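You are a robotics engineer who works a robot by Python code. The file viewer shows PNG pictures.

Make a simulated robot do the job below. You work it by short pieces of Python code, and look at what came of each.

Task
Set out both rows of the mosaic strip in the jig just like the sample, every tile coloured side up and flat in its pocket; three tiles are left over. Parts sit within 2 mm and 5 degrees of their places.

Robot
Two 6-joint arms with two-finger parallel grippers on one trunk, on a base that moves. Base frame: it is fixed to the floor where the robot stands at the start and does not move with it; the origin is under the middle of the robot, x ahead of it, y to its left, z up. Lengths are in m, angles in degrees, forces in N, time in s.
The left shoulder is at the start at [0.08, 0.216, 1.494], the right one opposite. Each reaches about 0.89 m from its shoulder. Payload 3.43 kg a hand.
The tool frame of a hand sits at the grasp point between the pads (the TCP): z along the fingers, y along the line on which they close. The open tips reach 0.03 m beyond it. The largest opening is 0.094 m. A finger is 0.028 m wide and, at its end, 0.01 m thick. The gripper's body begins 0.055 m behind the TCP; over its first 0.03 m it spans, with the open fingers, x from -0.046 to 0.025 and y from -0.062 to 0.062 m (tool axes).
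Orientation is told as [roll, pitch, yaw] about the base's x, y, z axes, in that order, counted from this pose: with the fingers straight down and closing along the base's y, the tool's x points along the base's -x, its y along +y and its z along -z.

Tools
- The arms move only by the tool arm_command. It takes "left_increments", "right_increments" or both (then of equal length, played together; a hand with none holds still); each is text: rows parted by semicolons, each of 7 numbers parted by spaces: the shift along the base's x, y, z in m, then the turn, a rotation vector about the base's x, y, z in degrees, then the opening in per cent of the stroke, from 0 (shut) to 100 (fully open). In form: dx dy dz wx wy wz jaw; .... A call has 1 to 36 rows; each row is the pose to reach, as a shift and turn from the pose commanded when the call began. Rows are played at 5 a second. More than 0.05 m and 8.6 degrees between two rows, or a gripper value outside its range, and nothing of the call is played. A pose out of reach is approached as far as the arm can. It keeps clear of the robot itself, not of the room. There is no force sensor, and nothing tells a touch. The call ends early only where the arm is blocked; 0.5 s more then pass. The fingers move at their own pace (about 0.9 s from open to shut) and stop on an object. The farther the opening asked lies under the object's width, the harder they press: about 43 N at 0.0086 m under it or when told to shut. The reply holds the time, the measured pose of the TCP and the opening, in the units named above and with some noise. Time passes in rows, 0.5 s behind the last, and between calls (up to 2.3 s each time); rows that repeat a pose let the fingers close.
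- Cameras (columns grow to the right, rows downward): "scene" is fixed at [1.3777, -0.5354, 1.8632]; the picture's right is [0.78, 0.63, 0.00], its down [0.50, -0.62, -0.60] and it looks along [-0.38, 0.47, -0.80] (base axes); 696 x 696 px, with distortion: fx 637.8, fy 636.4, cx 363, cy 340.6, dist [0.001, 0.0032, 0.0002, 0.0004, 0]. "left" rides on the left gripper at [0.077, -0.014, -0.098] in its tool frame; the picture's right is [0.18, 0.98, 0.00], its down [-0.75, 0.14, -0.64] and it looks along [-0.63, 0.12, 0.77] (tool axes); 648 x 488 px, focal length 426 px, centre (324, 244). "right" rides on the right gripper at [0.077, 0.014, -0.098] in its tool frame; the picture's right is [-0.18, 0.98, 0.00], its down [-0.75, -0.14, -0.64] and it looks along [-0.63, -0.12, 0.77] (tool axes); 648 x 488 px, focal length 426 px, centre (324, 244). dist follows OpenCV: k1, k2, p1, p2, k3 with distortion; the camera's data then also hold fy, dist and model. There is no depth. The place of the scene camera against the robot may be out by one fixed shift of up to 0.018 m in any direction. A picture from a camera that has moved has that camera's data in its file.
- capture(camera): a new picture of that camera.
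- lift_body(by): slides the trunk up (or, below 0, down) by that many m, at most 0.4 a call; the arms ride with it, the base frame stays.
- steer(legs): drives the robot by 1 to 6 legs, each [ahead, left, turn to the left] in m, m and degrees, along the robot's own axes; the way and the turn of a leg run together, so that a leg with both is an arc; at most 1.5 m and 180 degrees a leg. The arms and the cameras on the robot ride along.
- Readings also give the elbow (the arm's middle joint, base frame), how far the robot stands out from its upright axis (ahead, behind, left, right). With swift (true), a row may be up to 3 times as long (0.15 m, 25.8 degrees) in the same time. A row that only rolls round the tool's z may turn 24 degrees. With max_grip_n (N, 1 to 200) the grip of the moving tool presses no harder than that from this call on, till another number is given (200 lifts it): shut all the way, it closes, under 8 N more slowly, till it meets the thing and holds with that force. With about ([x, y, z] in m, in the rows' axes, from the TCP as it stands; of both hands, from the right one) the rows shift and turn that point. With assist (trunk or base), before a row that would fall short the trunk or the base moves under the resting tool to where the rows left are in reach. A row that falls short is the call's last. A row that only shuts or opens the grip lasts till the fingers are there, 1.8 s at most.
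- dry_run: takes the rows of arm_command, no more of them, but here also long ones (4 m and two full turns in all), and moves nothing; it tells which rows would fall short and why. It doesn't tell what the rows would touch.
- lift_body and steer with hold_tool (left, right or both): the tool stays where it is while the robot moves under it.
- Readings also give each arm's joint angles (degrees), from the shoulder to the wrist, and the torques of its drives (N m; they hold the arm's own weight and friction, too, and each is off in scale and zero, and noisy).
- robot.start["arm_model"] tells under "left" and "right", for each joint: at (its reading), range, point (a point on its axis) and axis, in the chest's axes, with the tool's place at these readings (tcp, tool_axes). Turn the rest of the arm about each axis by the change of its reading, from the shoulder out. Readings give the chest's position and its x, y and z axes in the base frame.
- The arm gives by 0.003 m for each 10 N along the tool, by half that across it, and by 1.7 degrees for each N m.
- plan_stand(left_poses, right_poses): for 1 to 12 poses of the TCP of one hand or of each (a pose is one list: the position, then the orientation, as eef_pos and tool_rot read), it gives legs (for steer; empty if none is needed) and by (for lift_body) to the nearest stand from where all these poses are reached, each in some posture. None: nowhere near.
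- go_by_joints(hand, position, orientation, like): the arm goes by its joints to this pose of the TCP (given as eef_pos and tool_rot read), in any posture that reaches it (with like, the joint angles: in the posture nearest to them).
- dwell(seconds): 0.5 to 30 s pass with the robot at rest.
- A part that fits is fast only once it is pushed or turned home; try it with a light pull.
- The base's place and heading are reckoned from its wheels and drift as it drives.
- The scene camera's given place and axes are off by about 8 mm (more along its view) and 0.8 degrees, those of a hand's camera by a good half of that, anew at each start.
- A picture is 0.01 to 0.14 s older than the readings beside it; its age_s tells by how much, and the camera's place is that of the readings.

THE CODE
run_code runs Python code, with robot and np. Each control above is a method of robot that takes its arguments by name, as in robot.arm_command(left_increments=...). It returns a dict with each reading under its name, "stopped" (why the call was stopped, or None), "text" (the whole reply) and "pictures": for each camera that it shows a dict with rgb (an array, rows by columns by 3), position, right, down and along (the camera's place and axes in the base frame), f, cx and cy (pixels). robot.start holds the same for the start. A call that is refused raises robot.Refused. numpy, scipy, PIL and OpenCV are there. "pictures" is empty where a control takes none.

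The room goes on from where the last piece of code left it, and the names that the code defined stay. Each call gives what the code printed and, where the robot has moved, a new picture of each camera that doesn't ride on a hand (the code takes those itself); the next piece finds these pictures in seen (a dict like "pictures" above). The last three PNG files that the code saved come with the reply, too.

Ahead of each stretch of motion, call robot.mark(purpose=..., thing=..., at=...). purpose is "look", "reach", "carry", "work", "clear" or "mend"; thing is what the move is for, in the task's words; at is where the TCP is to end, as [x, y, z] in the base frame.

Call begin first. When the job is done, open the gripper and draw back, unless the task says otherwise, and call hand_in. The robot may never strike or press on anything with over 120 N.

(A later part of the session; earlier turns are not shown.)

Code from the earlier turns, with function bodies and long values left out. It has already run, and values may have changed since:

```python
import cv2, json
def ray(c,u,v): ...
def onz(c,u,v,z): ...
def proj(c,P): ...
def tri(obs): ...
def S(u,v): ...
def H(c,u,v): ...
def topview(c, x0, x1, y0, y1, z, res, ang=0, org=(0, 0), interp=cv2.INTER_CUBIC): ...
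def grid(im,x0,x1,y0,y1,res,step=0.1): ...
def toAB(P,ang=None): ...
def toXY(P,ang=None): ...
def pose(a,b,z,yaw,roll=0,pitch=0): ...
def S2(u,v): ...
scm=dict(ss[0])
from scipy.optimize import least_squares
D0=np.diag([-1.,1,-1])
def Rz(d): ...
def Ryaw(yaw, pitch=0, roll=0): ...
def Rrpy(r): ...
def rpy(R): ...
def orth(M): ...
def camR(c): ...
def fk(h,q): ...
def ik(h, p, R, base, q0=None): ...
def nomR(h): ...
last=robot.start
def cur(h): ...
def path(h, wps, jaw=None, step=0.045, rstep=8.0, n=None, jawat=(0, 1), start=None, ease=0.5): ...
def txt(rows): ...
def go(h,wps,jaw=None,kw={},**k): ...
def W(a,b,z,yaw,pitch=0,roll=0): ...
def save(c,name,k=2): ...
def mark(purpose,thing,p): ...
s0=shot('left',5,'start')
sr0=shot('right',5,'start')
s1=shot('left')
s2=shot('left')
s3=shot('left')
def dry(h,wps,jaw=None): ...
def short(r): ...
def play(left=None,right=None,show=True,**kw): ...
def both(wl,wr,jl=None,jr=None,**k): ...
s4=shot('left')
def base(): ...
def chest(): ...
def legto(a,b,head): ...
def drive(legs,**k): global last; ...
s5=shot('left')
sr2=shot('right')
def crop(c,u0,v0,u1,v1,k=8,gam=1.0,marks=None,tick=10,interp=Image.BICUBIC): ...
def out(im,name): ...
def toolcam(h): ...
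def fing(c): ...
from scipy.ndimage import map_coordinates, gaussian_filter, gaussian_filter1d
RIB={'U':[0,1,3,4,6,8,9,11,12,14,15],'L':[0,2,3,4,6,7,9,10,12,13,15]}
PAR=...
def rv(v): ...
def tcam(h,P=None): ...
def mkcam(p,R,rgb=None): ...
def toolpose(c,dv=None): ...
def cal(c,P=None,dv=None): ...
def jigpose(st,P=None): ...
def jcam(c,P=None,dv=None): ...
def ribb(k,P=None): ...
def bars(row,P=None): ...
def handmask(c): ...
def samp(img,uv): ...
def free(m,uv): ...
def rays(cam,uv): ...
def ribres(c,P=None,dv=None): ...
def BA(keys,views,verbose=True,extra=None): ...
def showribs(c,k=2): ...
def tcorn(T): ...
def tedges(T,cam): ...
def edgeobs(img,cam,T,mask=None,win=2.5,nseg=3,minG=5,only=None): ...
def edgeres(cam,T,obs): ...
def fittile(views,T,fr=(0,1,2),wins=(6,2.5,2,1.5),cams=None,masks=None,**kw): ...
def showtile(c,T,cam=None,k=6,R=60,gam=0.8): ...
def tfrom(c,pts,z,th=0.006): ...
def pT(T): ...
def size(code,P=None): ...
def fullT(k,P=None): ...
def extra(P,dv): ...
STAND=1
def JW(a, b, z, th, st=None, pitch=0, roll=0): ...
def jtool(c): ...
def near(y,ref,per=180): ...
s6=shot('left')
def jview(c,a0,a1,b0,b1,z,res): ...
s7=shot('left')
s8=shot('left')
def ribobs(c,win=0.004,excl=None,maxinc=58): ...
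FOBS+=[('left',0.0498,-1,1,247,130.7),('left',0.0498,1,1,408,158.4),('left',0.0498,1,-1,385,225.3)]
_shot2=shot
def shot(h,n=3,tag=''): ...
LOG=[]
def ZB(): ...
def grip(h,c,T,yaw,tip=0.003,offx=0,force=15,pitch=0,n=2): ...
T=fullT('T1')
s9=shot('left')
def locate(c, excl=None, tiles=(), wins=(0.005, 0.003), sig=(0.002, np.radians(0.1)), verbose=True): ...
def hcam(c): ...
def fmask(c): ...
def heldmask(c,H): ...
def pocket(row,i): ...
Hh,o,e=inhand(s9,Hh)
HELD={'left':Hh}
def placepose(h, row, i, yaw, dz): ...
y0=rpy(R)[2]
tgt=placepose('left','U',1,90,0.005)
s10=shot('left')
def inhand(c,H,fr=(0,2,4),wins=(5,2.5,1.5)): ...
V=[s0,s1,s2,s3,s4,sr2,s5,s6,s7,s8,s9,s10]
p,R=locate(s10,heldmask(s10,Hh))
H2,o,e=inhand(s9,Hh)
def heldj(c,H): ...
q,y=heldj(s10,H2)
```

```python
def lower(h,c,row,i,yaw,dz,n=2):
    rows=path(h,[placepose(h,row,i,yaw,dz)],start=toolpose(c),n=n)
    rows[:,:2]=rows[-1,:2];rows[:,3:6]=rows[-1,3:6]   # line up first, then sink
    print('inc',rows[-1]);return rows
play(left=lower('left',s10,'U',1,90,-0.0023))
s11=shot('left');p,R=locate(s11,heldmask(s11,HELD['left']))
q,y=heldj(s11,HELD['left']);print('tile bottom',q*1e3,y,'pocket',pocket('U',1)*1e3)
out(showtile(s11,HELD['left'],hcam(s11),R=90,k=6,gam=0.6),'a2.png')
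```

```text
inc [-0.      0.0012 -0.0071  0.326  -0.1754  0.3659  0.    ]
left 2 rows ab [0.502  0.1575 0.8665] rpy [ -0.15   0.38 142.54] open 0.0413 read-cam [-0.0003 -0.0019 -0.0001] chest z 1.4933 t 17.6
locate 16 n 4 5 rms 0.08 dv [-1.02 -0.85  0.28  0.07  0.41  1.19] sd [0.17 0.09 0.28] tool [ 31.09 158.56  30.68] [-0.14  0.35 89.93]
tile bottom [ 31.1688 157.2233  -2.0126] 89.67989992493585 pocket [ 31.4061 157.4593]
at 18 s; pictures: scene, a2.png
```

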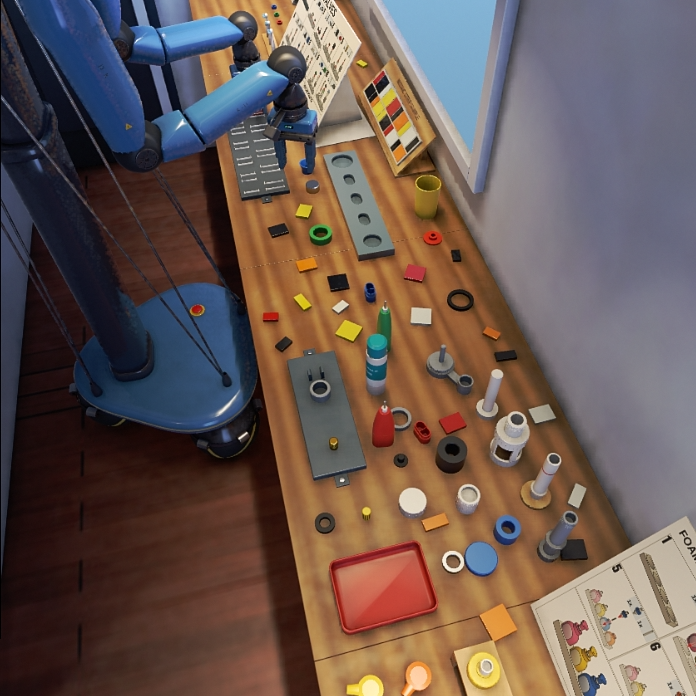

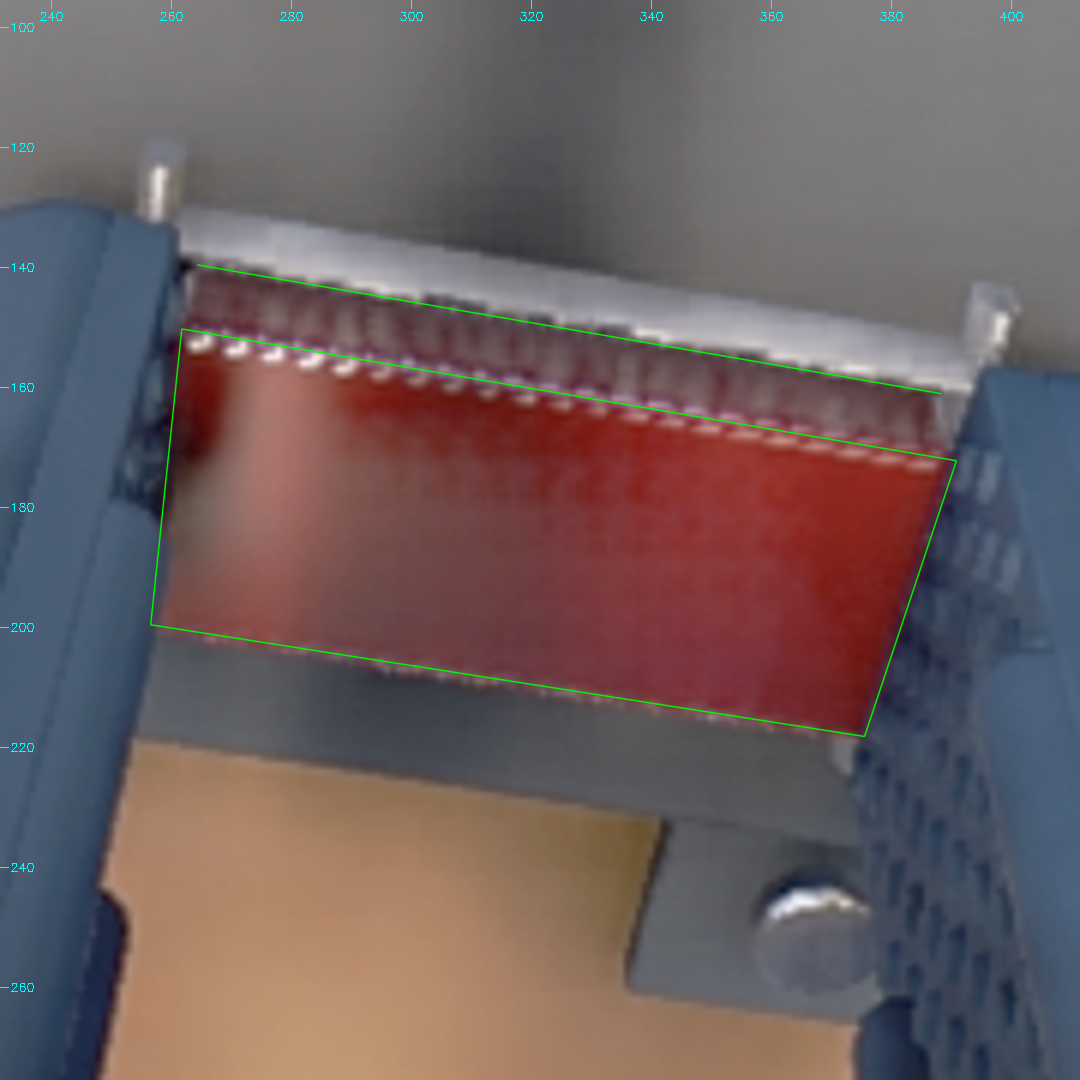

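```python
def jawpct(w): return w/0.094*100
def release(h,w):
    return play(**{h:np.array([[0,0,0,0,0,0,jawpct(w)]])})
def ptile(row,i):
    k=RIB[row];q=pocket(row,i);return np.array([q[0],q[1],0,-0.003+PAR['TS'][1],size('B') if row=='U' else size('L'),size('B') if k[i]-k[i-1]==2 else size('N'),PAR['TS'][1]])
mark('clear','narrow red tile',toolpose(s11)[0]+[0,0,0.03])
release('left',0.049)
s12=shot('left');locate(s12,heldmask(s12,HELD['left']))
out(np.hstack([showtile(s12,ptile('U',1),R=90,k=4,gam=0.6),crop(s12,234,90,414,270,4,0.6)]),'a1.png')
# scene camera in the jig frame
o0,Rj0=jigpose(0);scR=camR(scm)
def scam(d=None):
    d=PAR['SC'] if d is None else d
    R=rv(d[3:])@Rj0.T@scR;c=dict(scm);c.update(position=Rj0.T@(scm['position']-o0)+d[:3],right=R[:,0],down=R[:,1],along=R[:,2],cx=scm['cx']-.5,cy=scm['cy']-.5);return c
PAR['SC']=np.zeros(6)
im=topview(scam(),-0.1,0.46,-1.35,0.42,-0.0073,0.001);out(grid(im,-0.1,0.46,-1.35,0.42,0.001),'a2.png')
out(np.hstack([jview(sr0,-0.1,0.2,-0.72,-0.35,-0.0073,0.0005),jview(s0,-0.1,0.2,-0.5,-0.15,-0.0073,0.0005)]),'a3.png')
```

```text
left 1 rows ab [0.5006 0.1581 0.8686] rpy [ -0.14   0.27 142.67] open 0.0491 read-cam [ 0.0012 -0.0009 -0.0017] chest z 1.4939 t 18.3
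locate 17 n 4 4 rms 0.09 dv [-1.17  0.42 -0.86 -0.2  -0.47 -0.5 ] sd [0.19 0.1  0.31] tool [ 31.54 159.68  30.86] [-0.15  0.3  89.96]
at 18 s; pictures: scene, a1.png, a2.png, a3.png
```

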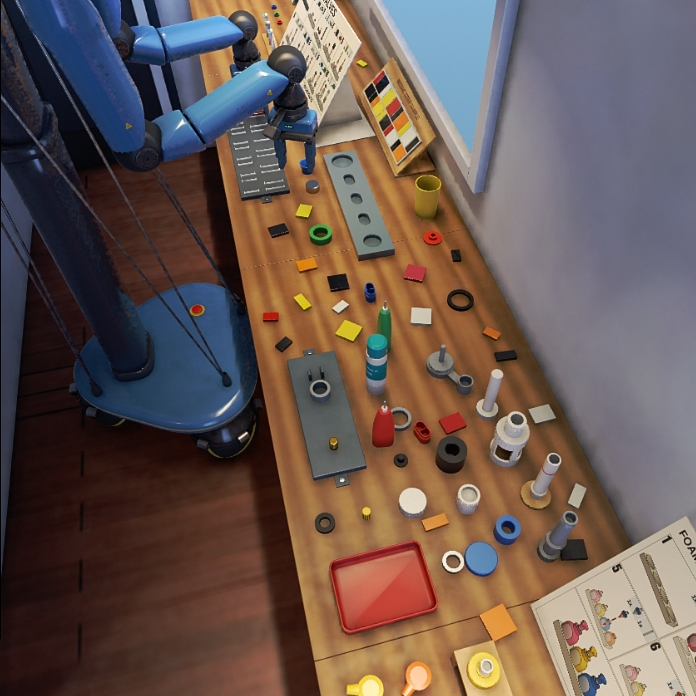

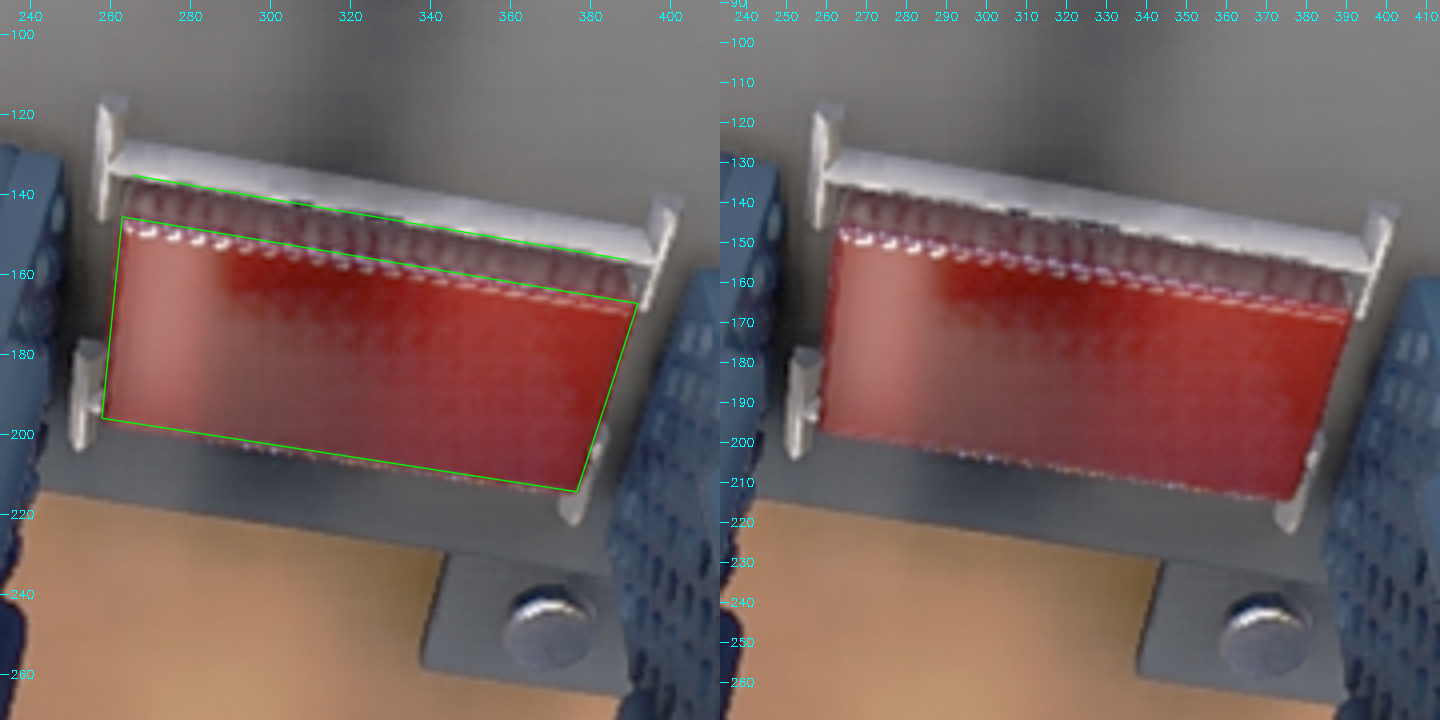

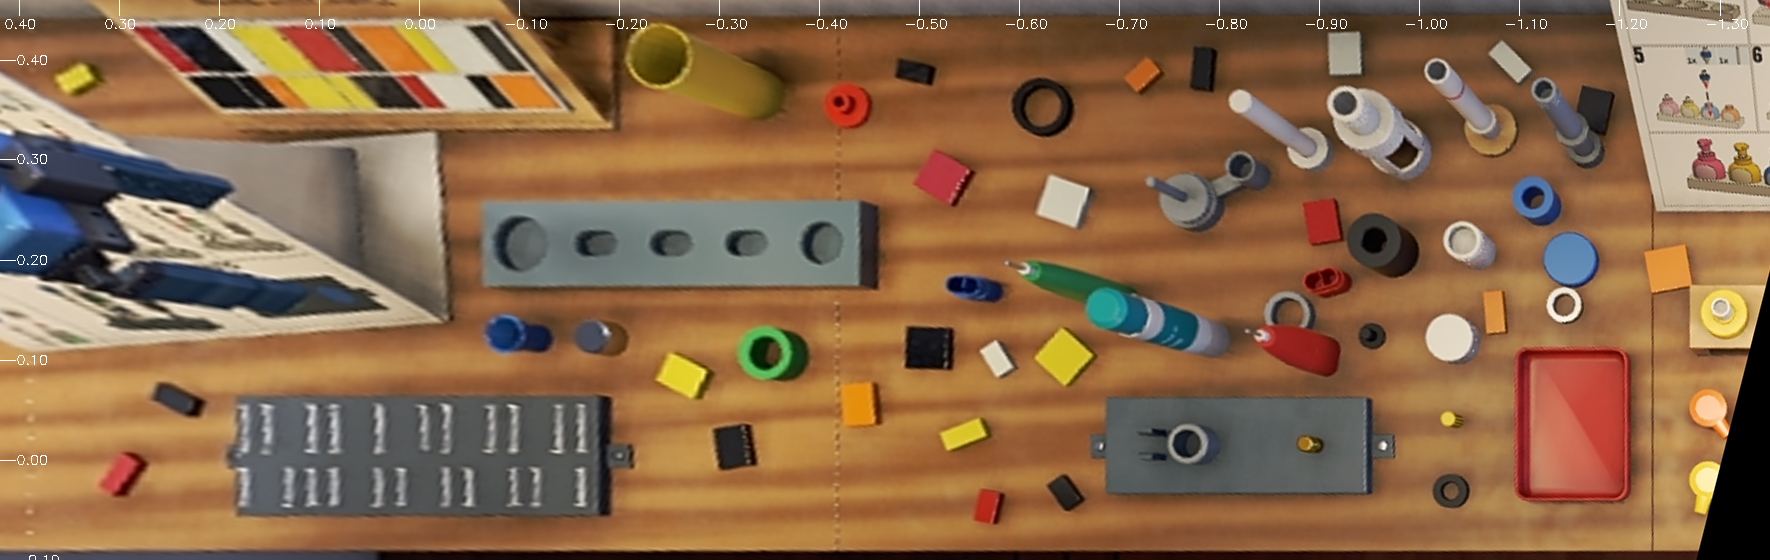

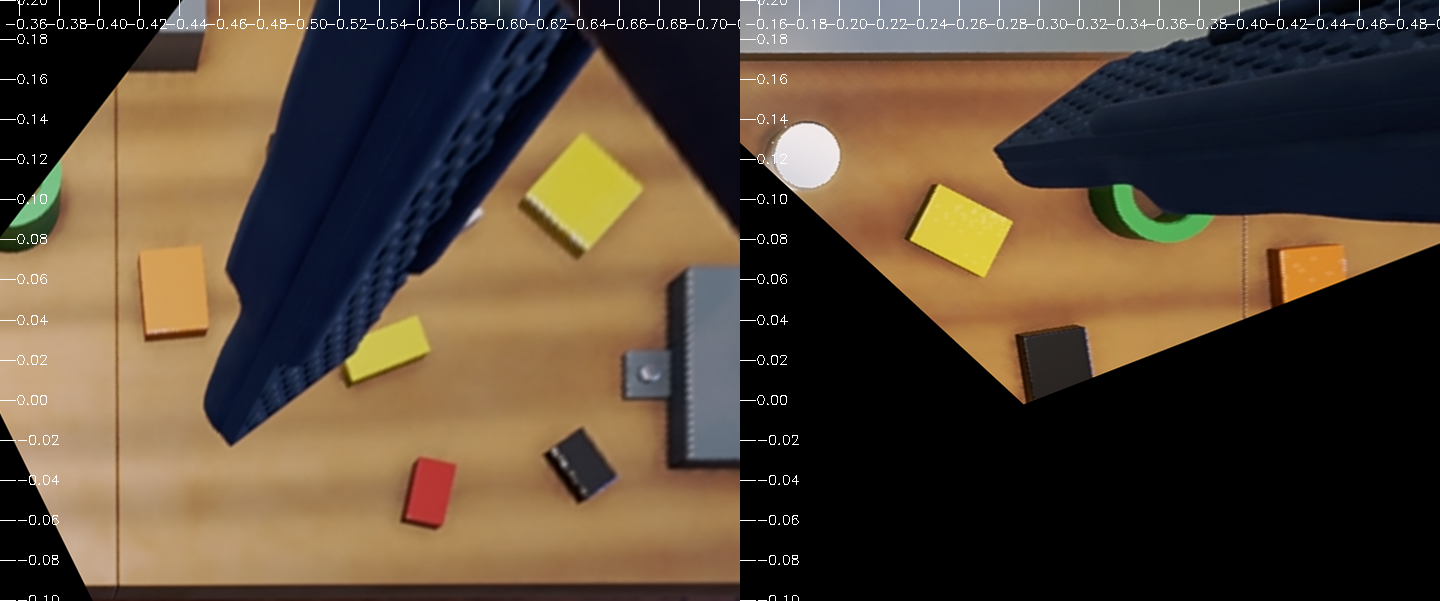

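```python
G={3:(0.382,0.343,-73,'LN'),4:(0.085,-0.2606,63,'BL'),5:(0.014,-0.314,6,'BL'),6:(0.057,-0.44,4,'BL'),7:(0.113,-0.508,0,'BB'),8:(0.102,-0.577,32,'LN'),9:(0.104,-0.644,48,'BB'),10:(0.026,-0.544,-68,'BN'),11:(-0.046,-0.568,-12,'LN'),12:(-0.033,-0.645,35,'LN'),13:(0.283,-0.523,-30,'BB'),14:(0.259,-0.643,-18,'BB'),15:(0.389,-0.495,78,'LN'),16:(0.385,-0.722,-50,'LN'),17:(0.392,-0.783,-6,'BN'),18:(0.408,-0.925,2,'BL'),19:(0.399,-1.09,42,'BN'),20:(0.351,-1.175,-12,'BL'),21:(0.239,-0.902,9,'BL'),22:(0.148,-1.075,5,'BN'),23:(0.192,-1.248,10,'BB'),2:(0.0624,0.2529,64,'BN'),1:(-0.0128,0.308,143,'BN')}
def mkT(a,b,th,code): return np.array([a,b,np.radians(th),PAR['TS'][0],size(code[0]),size(code[1]),PAR['TS'][1]])
def free(m,uv):
    u=np.round(uv[...,0]).astype(int);v=np.round(uv[...,1]).astype(int)
    if u.min()<2 or v.min()<2 or u.max()>m.shape[1]-3 or v.max()>m.shape[0]-3: return False
    return not m[v,u].any()
sil=lambda T,cam:(lambda lv,i,j:not(lv==0 and any(e[0]==1 and e[1]==i for e in tedges(T,cam))))
Z696=np.zeros((696,696),bool)
HT={}
for k,c,d in [(6,sr0,(-.002,.003)),(9,sr0,(-.001,.002)),(10,sr0,(-.001,.001)),(11,sr0,(0,.003)),(12,sr0,(0,.003)),(5,s0,(0,.005)),(1,s5,(0,0))]:
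    T=mkT(*G[k]);T[:2]+=d;HT[k],o,e=fittile([c],T,only=sil(T,jcam(c)),wins=(4,2.5,1.5));print(k,pT(HT[k]),round(e,2),len(o[0]))
HT[4]=fullT('T4');HT[2]=fullT('T2')
def scfit(T,fr=(0,1,2),img=None,wins=(2.5,2,1.5)):
    cam=scam();return fittile([img or scm],T,fr,wins,cams=[cam],masks=[Z696],nseg=2,only=sil(T,cam))
ST={k:scfit(mkT(*G[k])) for k in G}
def f(d):
    return np.r_[np.concatenate([edgeres(scam(d),HT[k],ST[k][1][0]) for k in HT])/0.5,d[:3]/0.012,d[3:]/np.radians(0.8)]
s=least_squares(f,np.zeros(6),loss='soft_l1',x_scale=1e-3);old=scam();PAR['SC']=s.x;print(s.x,s.fun.std())
TL={}
for k in sorted(G):
    T=ST[k][0].copy();cam=scam();T[:2]=onz(cam,*proj(old,[*T[:2],T[3]]),T[3])[:2]
    TL[k],o,e=scfit(T);T2_,_,e2=scfit(TL[k],(0,1,2,4,5))
    print(k,G[k][3],pT(TL[k])[:32],round(e,2),'free size',(T2_[4:6]*1e3).round(1),('hand diff '+str(((TL[k]-HT[k])[:2]*1e3).round(1))) if k in HT else '')
ks=sorted(G);ims=[showtile(scm,TL[k],scam(),k=6,R=20,gam=1) for k in ks]+[np.zeros((240,240,3),np.uint8)]
out(np.vstack([np.hstack(ims[i:i+6]) for i in range(0,24,6)]),'a1.png')
```

```text
6 a 55.8 b -436.9 th 5.57 ztop -7.31 size 41.43 x 31.41 x 7.23 0.15 5
9 a 104.7 b -642.4 th 47.62 ztop -7.31 size 41.43 x 41.43 x 7.23 0.17 12
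10 a 28.6 b -541.5 th -69.20 ztop -7.31 size 41.43 x 18.93 x 7.23 0.08 5
11 a -45.1 b -565.7 th -12.44 ztop -7.31 size 31.41 x 18.93 x 7.23 0.22 12
12 a -30.7 b -642.3 th 35.80 ztop -7.31 size 31.41 x 18.93 x 7.23 0.36 12
5 a 13.7 b -310.3 th 9.29 ztop -7.31 size 41.43 x 31.41 x 7.23 0.28 6
1 a -12.3 b 307.1 th 142.95 ztop -7.31 size 41.43 x 18.93 x 7.23 0.2 9
[ 0.0062  0.0001 -0.0038  0.0021  0.0049  0.0003] 3.688429434951264
1 BN a -12.7 b 303.3 th 146.44 ztop - 0.15 free size [41.4 18.9] hand diff [-0.4 -3.8]
2 BN a 61.4 b 248.0 th 63.36 ztop -7. 0.05 free size [41.4 18.9] hand diff [-1.  -4.9]
3 LN a 381.9 b 345.4 th -61.46 ztop - 0.02 free size [21.7 16.2] 
4 BL a 85.4 b -261.0 th 63.77 ztop -7 0.02 free size [41.4 31.4] hand diff [ 0.5 -0.4]
5 BL a 13.7 b -310.6 th 8.91 ztop -7. 0.17 free size [42.4 31.4] hand diff [ 0.  -0.3]
6 BL a 56.9 b -437.1 th 3.38 ztop -7. 0.09 free size [41.  31.4] hand diff [ 1.1 -0.1]
7 BB a 112.8 b -506.1 th -1.79 ztop - 0.05 free size [41.7 41.4] 
8 LN a 102.1 b -575.5 th 32.35 ztop - 0.01 free size [31.4 18.9] 
9 BB a 104.3 b -642.5 th 47.56 ztop - 0.02 free size [41.4 41.4] hand diff [-0.4 -0.2]
10 BN a 26.7 b -541.9 th -68.89 ztop - 0.02 free size [41.4 18.9] hand diff [-1.9 -0.4]
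11 LN a -44.6 b -565.1 th -15.16 ztop  0.33 free size [33.4 18.9] hand diff [0.5 0.5]
12 LN a -31.4 b -642.2 th 34.96 ztop - 0.01 free size [31.4 18.9] hand diff [-0.7  0.2]
13 BB a 282.7 b -521.6 th -28.98 ztop  0.16 free size [40.8 41.4] 
14 BB a 259.0 b -642.3 th -18.64 ztop  0.05 free size [41.7 41.4] 
15 LN a 388.1 b -493.1 th 78.02 ztop - 0.22 free size [31.4 20.1] 
16 LN a 385.1 b -722.0 th -47.11 ztop  0.06 free size [31.6 18.9] 
17 BN a 391.5 b -781.5 th -5.74 ztop - 0.07 free size [41.4 18.9] 
18 BL a 406.0 b -924.1 th 2.09 ztop -7 0.01 free size [41.4 31.4] 
19 BN a 397.7 b -1088.6 th 45.00 ztop  0.08 free size [41.4 19.2] 
20 BL a 350.3 b -1171.3 th -12.43 ztop 0.01 free size [41.4 31.4] 
21 BL a 239.1 b -900.9 th 9.49 ztop -7 0.0 free size [41.4 31.4] 
22 BN a 148.3 b -1072.9 th 4.55 ztop - 0.03 free size [41.4 18.9] 
23 BB a 191.6 b -1246.2 th 10.10 ztop  0.1 free size [41.4 41.2]
at 18 s; pictures: a1.png
```

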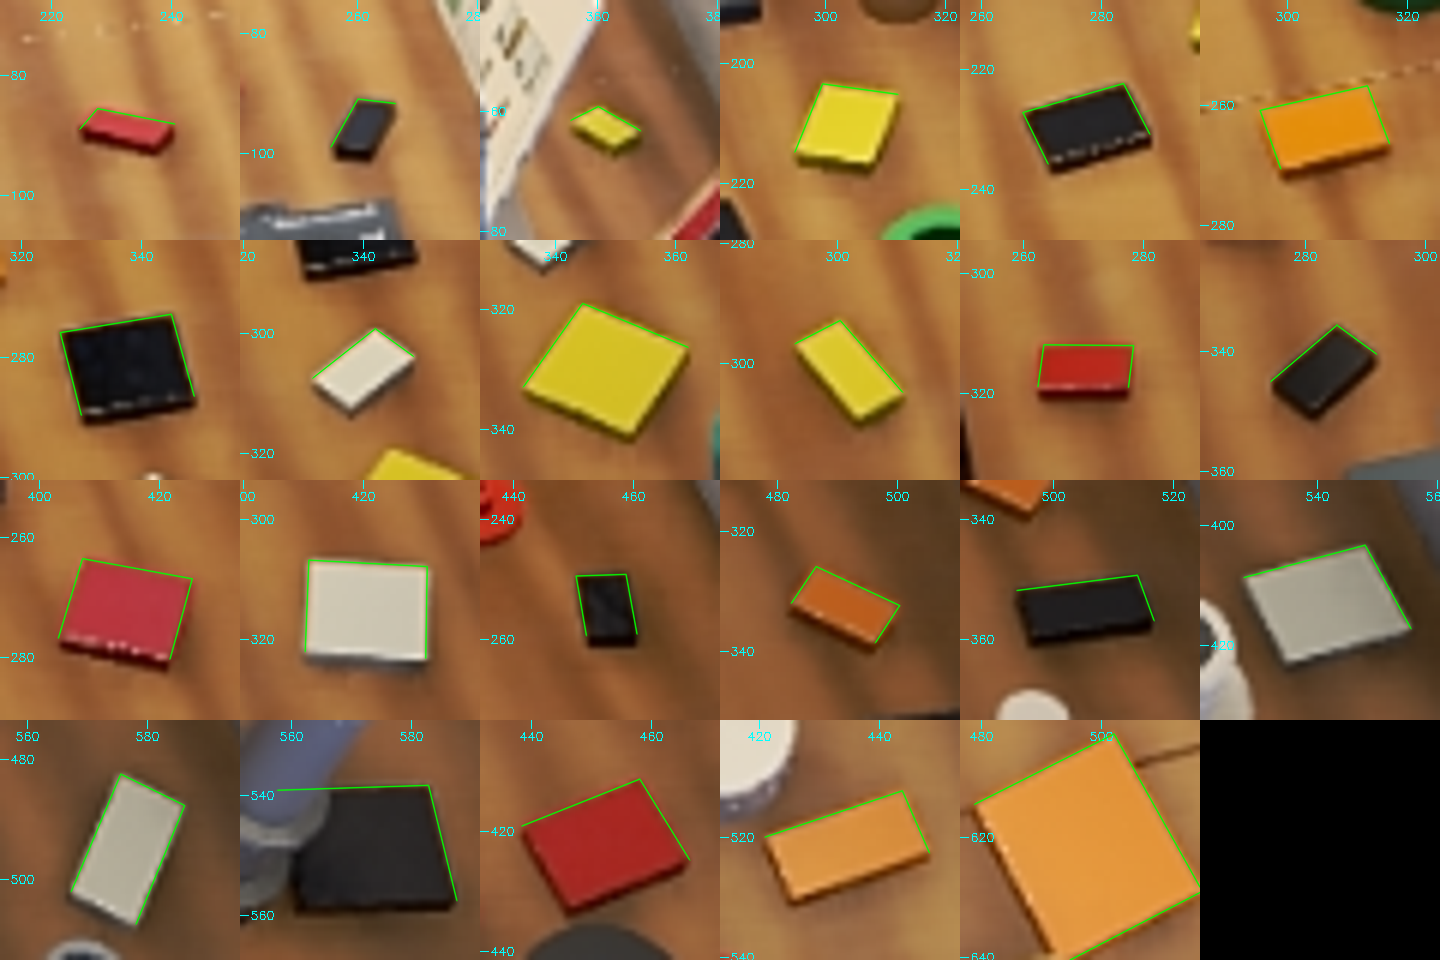

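```python
def hov(T,yaw,tip=0.016): return JW(T[0],T[1],ZB()+0.03+tip,yaw)
def both(wl,wr,jl=None,jr=None,sl=None,sr=None,kw={},**k):
    L=path('left',wl,jl,start=sl,**k);R=path('right',wr,jr,start=sr,**k);n=max(len(L),len(R))
    return play(path('left',wl,jl,n=n,start=sl,**k),path('right',wr,jr,n=n,start=sr,**k),**kw)
def est(h):
    p,R=cur(h);return (p+np.array(last[h+'_eef_pos']))/2,R
def jnow(h):
    o,Rj=jigpose(STAND);p,R=est(h);return Rj.T@(p-o),rpy(Rj.T@R)[2]
def tyaw(T,ref,axis=0): return near(np.degrees(T[2])-90+90*axis,ref)
TL[2]=HT[2];TL[10]=HT[10]
p,R=jtool(s12);y2=tyaw(TL[2],-26);y10=tyaw(TL[10],21)
wl=[JW(p[0],p[1],p[2]+0.018,90),JW(0.045,0.21,0.06,30),hov(TL[2],y2)]
wr=[JW(0.04,-0.47,0.09,32),hov(TL[10],y10)]
mark('reach','narrow black tile',hov(TL[2],y2,0.003)[0])
try: both(wl,wr,54,54,sl=toolpose(s12),sr=est('right'),rstep=13)
except robot.Refused as e:
    print('refused',e);both(wl,wr,54,54,sl=toolpose(s12),sr=est('right'))
s13=shot('left');r3=shot('right');save(s13,'a1.png');save(r3,'a2.png')
```

```text
refused row 2 steps farther than a row can; nothing moved
left 18 rows ab [0.5324 0.249  0.8705] rpy [-0.08 -0.05 27.1 ] open 0.0499 read-cam [-0.0003  0.     -0.0015] chest z 1.4938 t 22.5
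right 18 rows ab [ 0.4919 -0.5426  0.8675] rpy [-0.01 -0.04 73.7 ] open 0.0509 read-cam [0.0003 0.0002 0.0004] chest z 1.4938 t 22.5
at 23 s; pictures: scene, a1.png, a2.png
```

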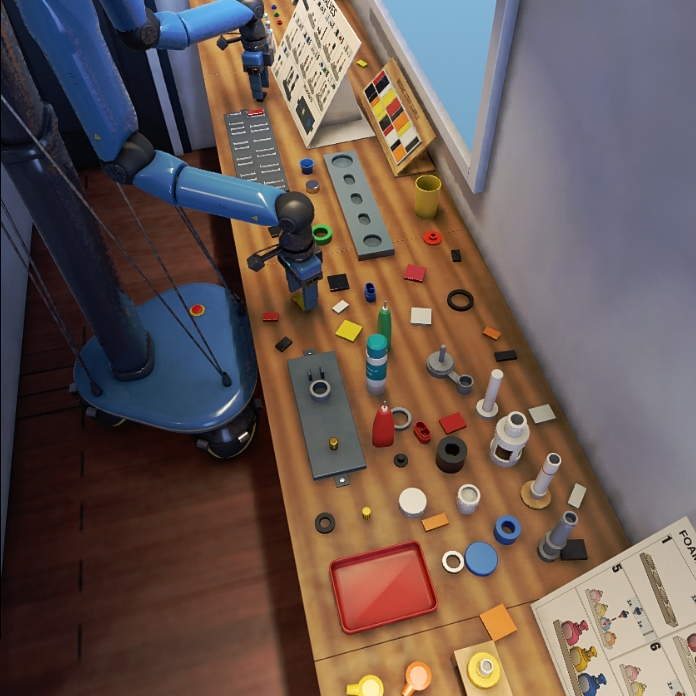

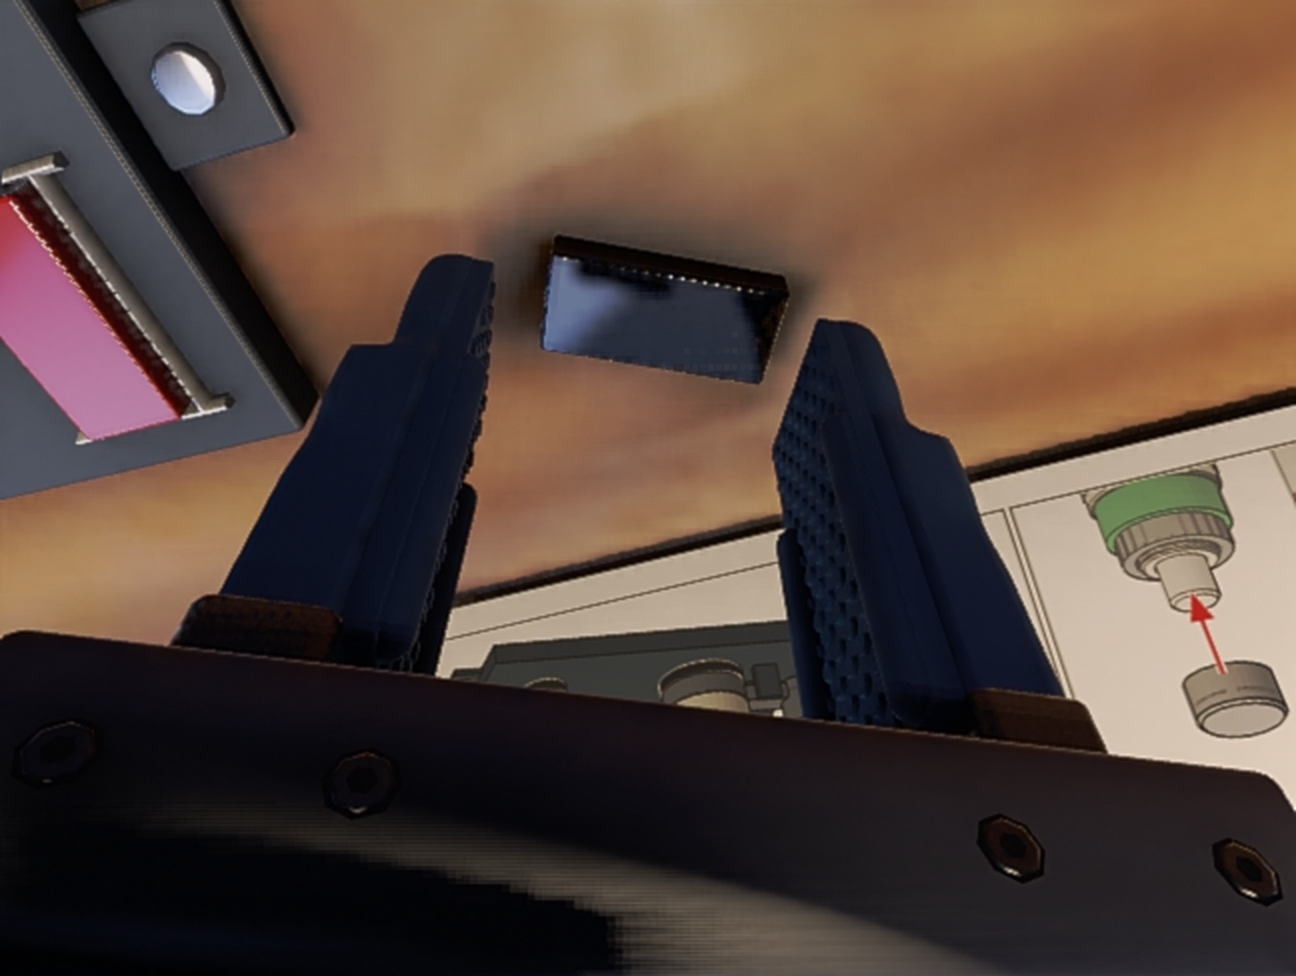

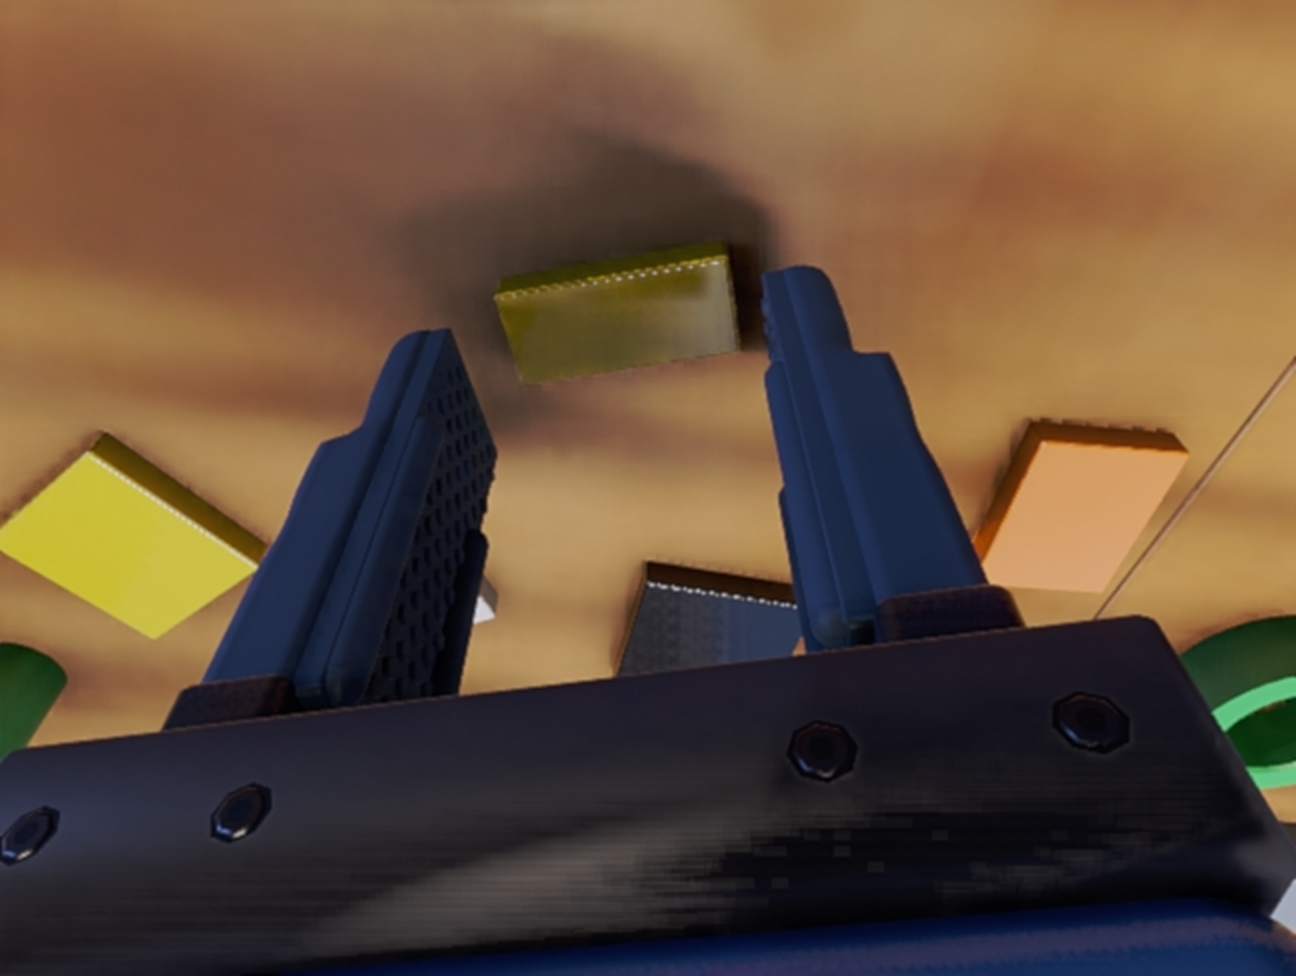

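```python
def coarse(c,T,rng=0.007,dth=(-4,-2,0,2,4),step=0.0005,cam=None):
    cam=cam or jcam(c);img=gaussian_filter(c['rgb'].astype(float)**0.7,(1,1,0));m=handmask(c)
    gx=np.gradient(img,axis=1);gy=np.gradient(img,axis=0);gx[m]=0;gy[m]=0
    da=np.arange(-rng,rng+1e-9,step);DA,DB=np.meshgrid(da,da,indexing='ij');D=np.stack([DA,DB,0*DA],-1).reshape(-1,1,3);best=(-1,None)
    for d in dth:
        U=T.copy();U[2]+=np.radians(d);cr=tcorn(U);sc_=0
        for lv,i,j,sep in tedges(U,cam):
            pts=cr[lv][i]+(cr[lv][j]-cr[lv][i])*np.linspace(.08,.92,16)[:,None];uv=proj(cam,pts[None]+D)
            e=proj(cam,cr[lv][j])-proj(cam,cr[lv][i]);n=np.array([-e[1],e[0]])/np.linalg.norm(e)
            g=np.stack([(samp(gx[...,ch],uv)*n[0]+samp(gy[...,ch],uv)*n[1]).mean(1) for ch in range(3)],-1)
            sc_=sc_+np.sqrt(np.linalg.norm(g,axis=1))
        k=sc_.argmax()
        if sc_[k]>best[0]: V_=U.copy();V_[:2]+=D[k,0,:2];best=(sc_[k],V_)
    return best[1]
def seetile(c,T,rng=0.007,dth=(-4,-2,0,2,4)):
    T=coarse(c,T,rng,dth);o=sil(T,jcam(c))
    T,O,e=fittile([c],T,(0,1,2),(2.5,2,1.5),only=o,minG=2.5,nseg=4)
    Tz,_,ez=fittile([c],T,(0,1,2,3),(2,1.5),only=o,minG=2.5,nseg=4)
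    Ts,_,es=fittile([c],T,(0,1,2,4,5),(2,1.5),only=o,minG=2.5,nseg=4)
    p,R=jtool(c)
    print('tile',pT(T)[:30],'rms',round(e,2),len(O[0]),'| z free: dz',round((Tz[3]-T[3])*1e3,2),round(ez,2),'| size',(Ts[4:6]*1e3).round(2),round(es,2),'| tool',(p*1e3).round(1),rpy(R).round(1))
    return T,Tz,O[0]
locate(s13,excl=None)
Ta,Taz,oa=seetile(s13,TL[2]);Tb,Tbz,ob=seetile(r3,TL[10])
out(np.hstack([showtile(s13,Ta,R=85,k=4,gam=.7),showtile(r3,Tb,R=85,k=4,gam=.7)]),'a1.png')
out(fing(r3),'a2.png')
for k in (6,9): seetile(r3,HT[k])
```

```text
locate 18 n 2 1 rms 0.02 dv [ 0.13 -0.67  0.17  0.02 -0.05 -0.1 ] sd [1.38 0.18 1.45] tool [ 62.49 249.98  33.88] [ -0.07  -0.05 -25.58]
tile a 61.6 b 253.5 th 244.20 ztop  rms 0.5 16 | z free: dz -1.21 0.31 | size [40.95 19.04] 0.13 | tool [ 62.5 250.   33.9] [ -0.1  -0.1 -25.6]
tile a 24.0 b -542.4 th -69.22 ztop rms 0.44 15 | z free: dz 0.35 0.43 | size [41.65 18.67] 0.29 | tool [  28.4 -541.6   31.6] [-0. -0. 21.]
tile a 54.0 b -437.5 th 4.67 ztop - rms 0.1 8 | z free: dz -0.2 0.1 | size [41.43 31.36] 0.1 | tool [  28.4 -541.6   31.6] [-0. -0. 21.]
tile a 101.3 b -641.9 th 47.60 ztop rms 0.07 6 | z free: dz -0.29 0.02 | size [41.43 41.33] 0.03 | tool [  28.4 -541.6   31.6] [-0. -0. 21.]
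at 23 s; pictures: a1.png, a2.png
```

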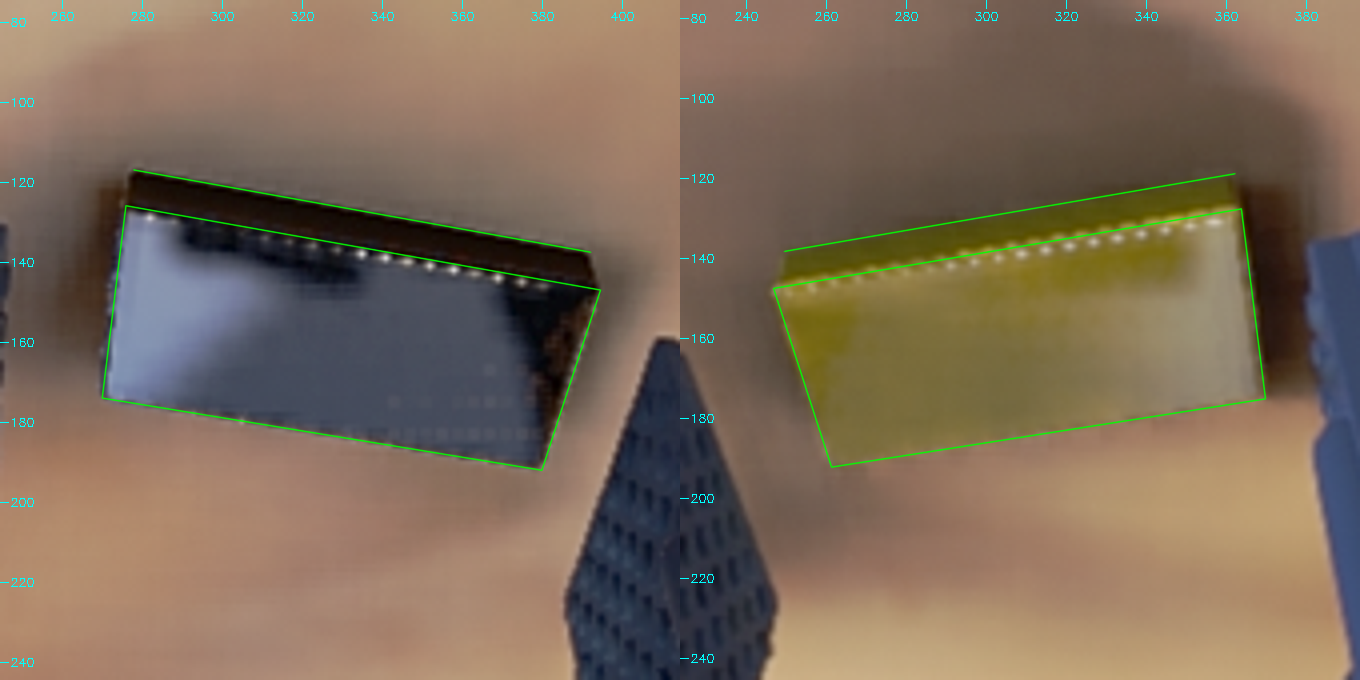

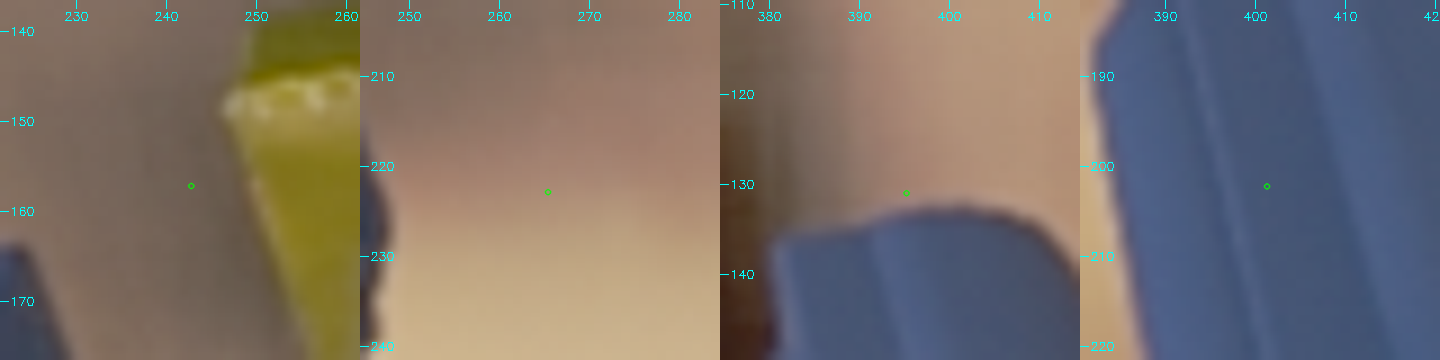

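```python
FOBS+=[('right',0.0509,-1,1,224.3,163.5),('right',0.0509,-1,-1,248,226.8),('right',0.0509,1,1,380.6,136.2)]
def griprows(h,c,T,yaw,tip=0.003,offx=0,n=3):
    off=Ryaw(yaw)@np.array([offx,0,0])
    rows=path(h,[JW(T[0]+off[0],T[1]+off[1],T[3]-T[6]+0.03+tip,yaw)],start=toolpose(c),n=n)
    f=np.clip(np.arange(1,len(rows)+1)/(len(rows)-1),0,1)[:,None];rows[:,:2]=f*rows[-1,:2];rows[:,3:6]=f*rows[-1,3:6]
    print(h,'inc',rows[-1]);e=rows[-1].copy();e[6]=0
    return np.r_[rows,[e]]
Ta2=(Ta+Taz)/2;Tb2=(Tb+Tbz)/2
play(griprows('left',s13,Ta2,tyaw(Ta2,-26)),griprows('right',r3,Tb2,tyaw(Tb2,21)),max_grip_n=15)
s14=shot('left');r4=shot('right')
def measure_held(c,T,code,ztop=None):
    # T: the tile as seen from the hover picture; its place in the hand now
    p,R=jtool(c);H=np.array([0,0,0,T[3]-p[2] if ztop is None else ztop,size(code[1]),size(code[0]),PAR['TS'][1]])
    Hs=[inhand(c,H+[dx,0,0,0,0,0,0],(0,2),(4,2.5,1.5)) for dx in(-0.0015,0,0.0015)]
    H1,o,e=min(Hs,key=lambda x:x[2]+0.2*(10-len(x[1])));H2,o2,e2=inhand(c,H1,(0,2,4),(1.5,))
    print('held',pT(H1),'rms',round(e,2),len(o),'| free width',round(H2[4]*1e3,2),round(e2,2),'x',round(H2[0]*1e3,2),'th',round(np.degrees(H2[2]),2),'| tip over bottom',round((-0.03-(H1[3]-H1[6]))*1e3,2))
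    return H1
locate(s14)
HELD['left']=measure_held(s14,Ta,'BN');HELD['right']=measure_held(r4,Tb,'BN')
out(np.hstack([showtile(s14,HELD['left'],hcam(s14),R=85,k=5,gam=.6),showtile(r4,HELD['right'],hcam(r4),R=85,k=5,gam=.6)]),'a1.png')
```

```text
left inc [-0.0031  0.0016 -0.016   0.0401  0.0815 -0.0897 54.    ]
right inc [-0.002  -0.0041 -0.0129 -0.038   0.0163 -0.234  54.    ]
left 4 rows ab [0.5323 0.2531 0.8518] rpy [-0.23 -0.11 26.78] open 0.0413 read-cam [ 0.0001 -0.0007  0.0011] chest z 1.4939 t 25.0
right 4 rows ab [ 0.4884 -0.544   0.8547] rpy [ 0.04 -0.04 73.25] open 0.0414 read-cam [ 0.0005 -0.0016  0.0009] chest z 1.4939 t 25.0
locate 20 n 1 1 rms 0.0 dv [ 0.25 -0.13  0.3  -0.02 -0.02  0.01] sd [1.51 0.21 1.33] tool [ 62.62 253.97  16.62] [ -0.22  -0.11 -25.9 ]
held a -0.6 b 0.0 th 0.24 ztop -23.93 size 18.93 x 41.43 x 7.23 rms 0.27 10 | free width 19.14 0.04 x -0.6 th 0.25 | tip over bottom 1.16
held a -0.3 b 0.0 th -0.30 ztop -26.37 size 18.93 x 41.43 x 7.23 rms 0.36 10 | free width 18.73 0.24 x -0.28 th -0.4 | tip over bottom 3.59
at 25 s; pictures: scene, a1.png
```

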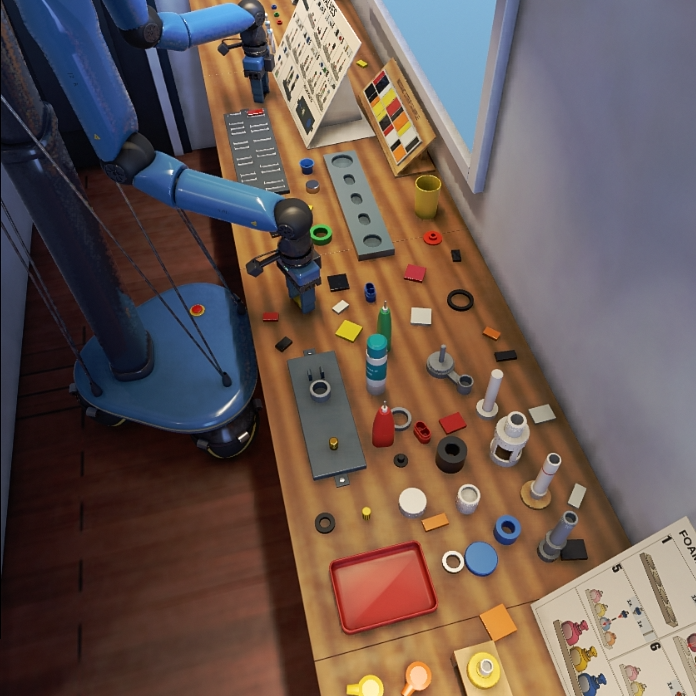

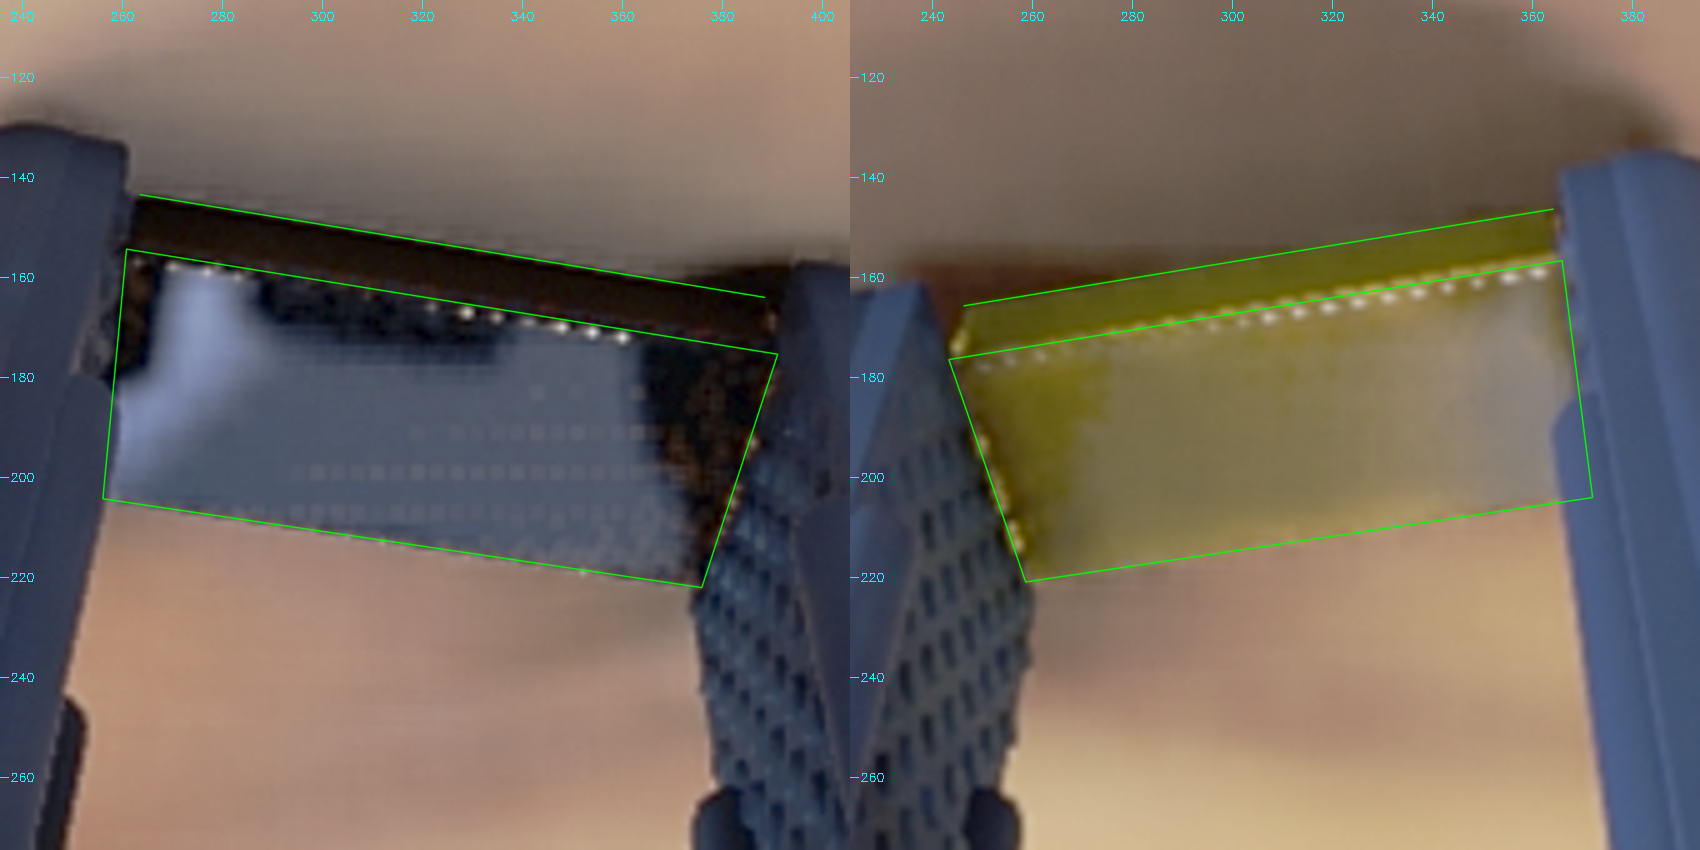

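```python
def ztop_est(ch,T,Tz,inc,cg):
    # three estimates of the TCP height over the tile top at the grip
    z1=jtool(ch)[0][2]+inc-T[3];z2=jtool(cg)[0][2]-T[3];z3=jtool(ch)[0][2]+inc-Tz[3]
    print('height estimates',np.round(np.array([z1,z2,z3])*1e3,2));return -(z1+z2+z3)/3
HELD['left']=measure_held(s14,Ta,'BN',ztop_est(s13,Ta,Taz,-0.016,s14));HELD['right']=measure_held(r4,Tb,'BN',ztop_est(r3,Tb,Tbz,-0.0129,r4))
PLACED={('U',1):'red'}
def placedmask(c):
    m=np.zeros((488,648),np.uint8);cam=jcam(c)
    for k in PLACED:
        P=np.vstack(tcorn(ptile(*k)+[0,0,0,0,0,0,-0.003]))
        if ((P-cam['position'])@cam['along']).min()<0.02: continue
        cv2.fillConvexPoly(m,cv2.convexHull(np.round(proj(cam,P)).astype(np.int32)),1)
    return m>0
def carry(h,c,row,i,yaw,via=(),lift=0.035,dz=0.006,name=''):
    p,R=jtool(c);y0=rpy(R)[2];y0=near(y0,yaw,360);tgt=placepose(h,row,i,yaw,dz);q=pocket(row,i)
    d=np.r_[q-p[:2]];L=np.linalg.norm(d);u=d/L
    w=[JW(p[0]+u[0]*0.006,p[1]+u[1]*0.006,p[2]+lift*0.75,y0+(yaw-y0)*0.04)]+list(via)+[JW(q[0]-u[0]*0.03,q[1]-u[1]*0.03,0.033+dz+0.014,yaw+(y0-yaw)*0.05),tgt]
    mark('carry',name,placepose(h,row,i,yaw,-0.003)[0])
    return w
def look(h,row,i,yaw,name='a1.png'):
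    c=shot(h);H=HELD[h];locate(c,heldmask(c,H)|placedmask(c))
    H2,o,e=inhand(c,H,(0,2),(2,1.5));q,y=heldj(c,H)
    print('in hand now dx %.2f dth %.2f rms %.2f n %d'%((H2[0]-H[0])*1e3,np.degrees(H2[2]-H[2]),e,len(o)),'| bottom off centre',((q[:2]-pocket(row,i))*1e3).round(2),'z',round(q[2]*1e3,2),'yaw',round(near(y-yaw,0),2))
    cam=jcam(c);mk=[proj(hcam(c),tcorn(H)[lv][[a,b]]) for lv,a,b,_ in tedges(H,hcam(c))]
    for o in c['rib']: mk.append(o[4])
    out(crop(c,60,0,600,330,2,0.8,marks=mk,tick=0),name)
    return c
go('left',carry('left',s14,'U',6,-90,[JW(0.045,0.12,0.065,-62)],name='narrow black tile'),start=toolpose(s14))
s15=look('left','U',6,-90)
```

```text
height estimates [25.19 23.93 26.4 ]
held a 0.1 b 0.0 th 0.21 ztop -25.17 size 18.93 x 41.43 x 7.23 rms 0.58 10 | free width 19.39 0.04 x 0.17 th 0.24 | tip over bottom 2.4
height estimates [25.97 26.37 25.62]
held a -0.5 b 0.0 th -0.27 ztop -25.99 size 18.93 x 41.43 x 7.23 rms 0.44 10 | free width 18.66 0.24 x -0.52 th -0.4 | tip over bottom 3.22
left 11 rows ab [ 0.4983 -0.0222  0.8744] rpy [  0.38  -0.06 -37.41] open 0.0413 read-cam [-0.0003  0.0005 -0.0008] chest z 1.4939 t 27.7
locate 22 n 7 6 rms 0.08 dv [ 1.51 -1.28 -0.98 -0.1   1.02  0.83] sd [0.08 0.09 0.14] tool [ 30.81 -22.77  36.95] [  0.34  -0.01 -90.04]
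in hand now dx -0.08 dth -0.16 rms 0.15 n 10 | bottom off centre [-0.4  -0.39] z 4.56 yaw 0.17
at 28 s; pictures: scene, a1.png
```

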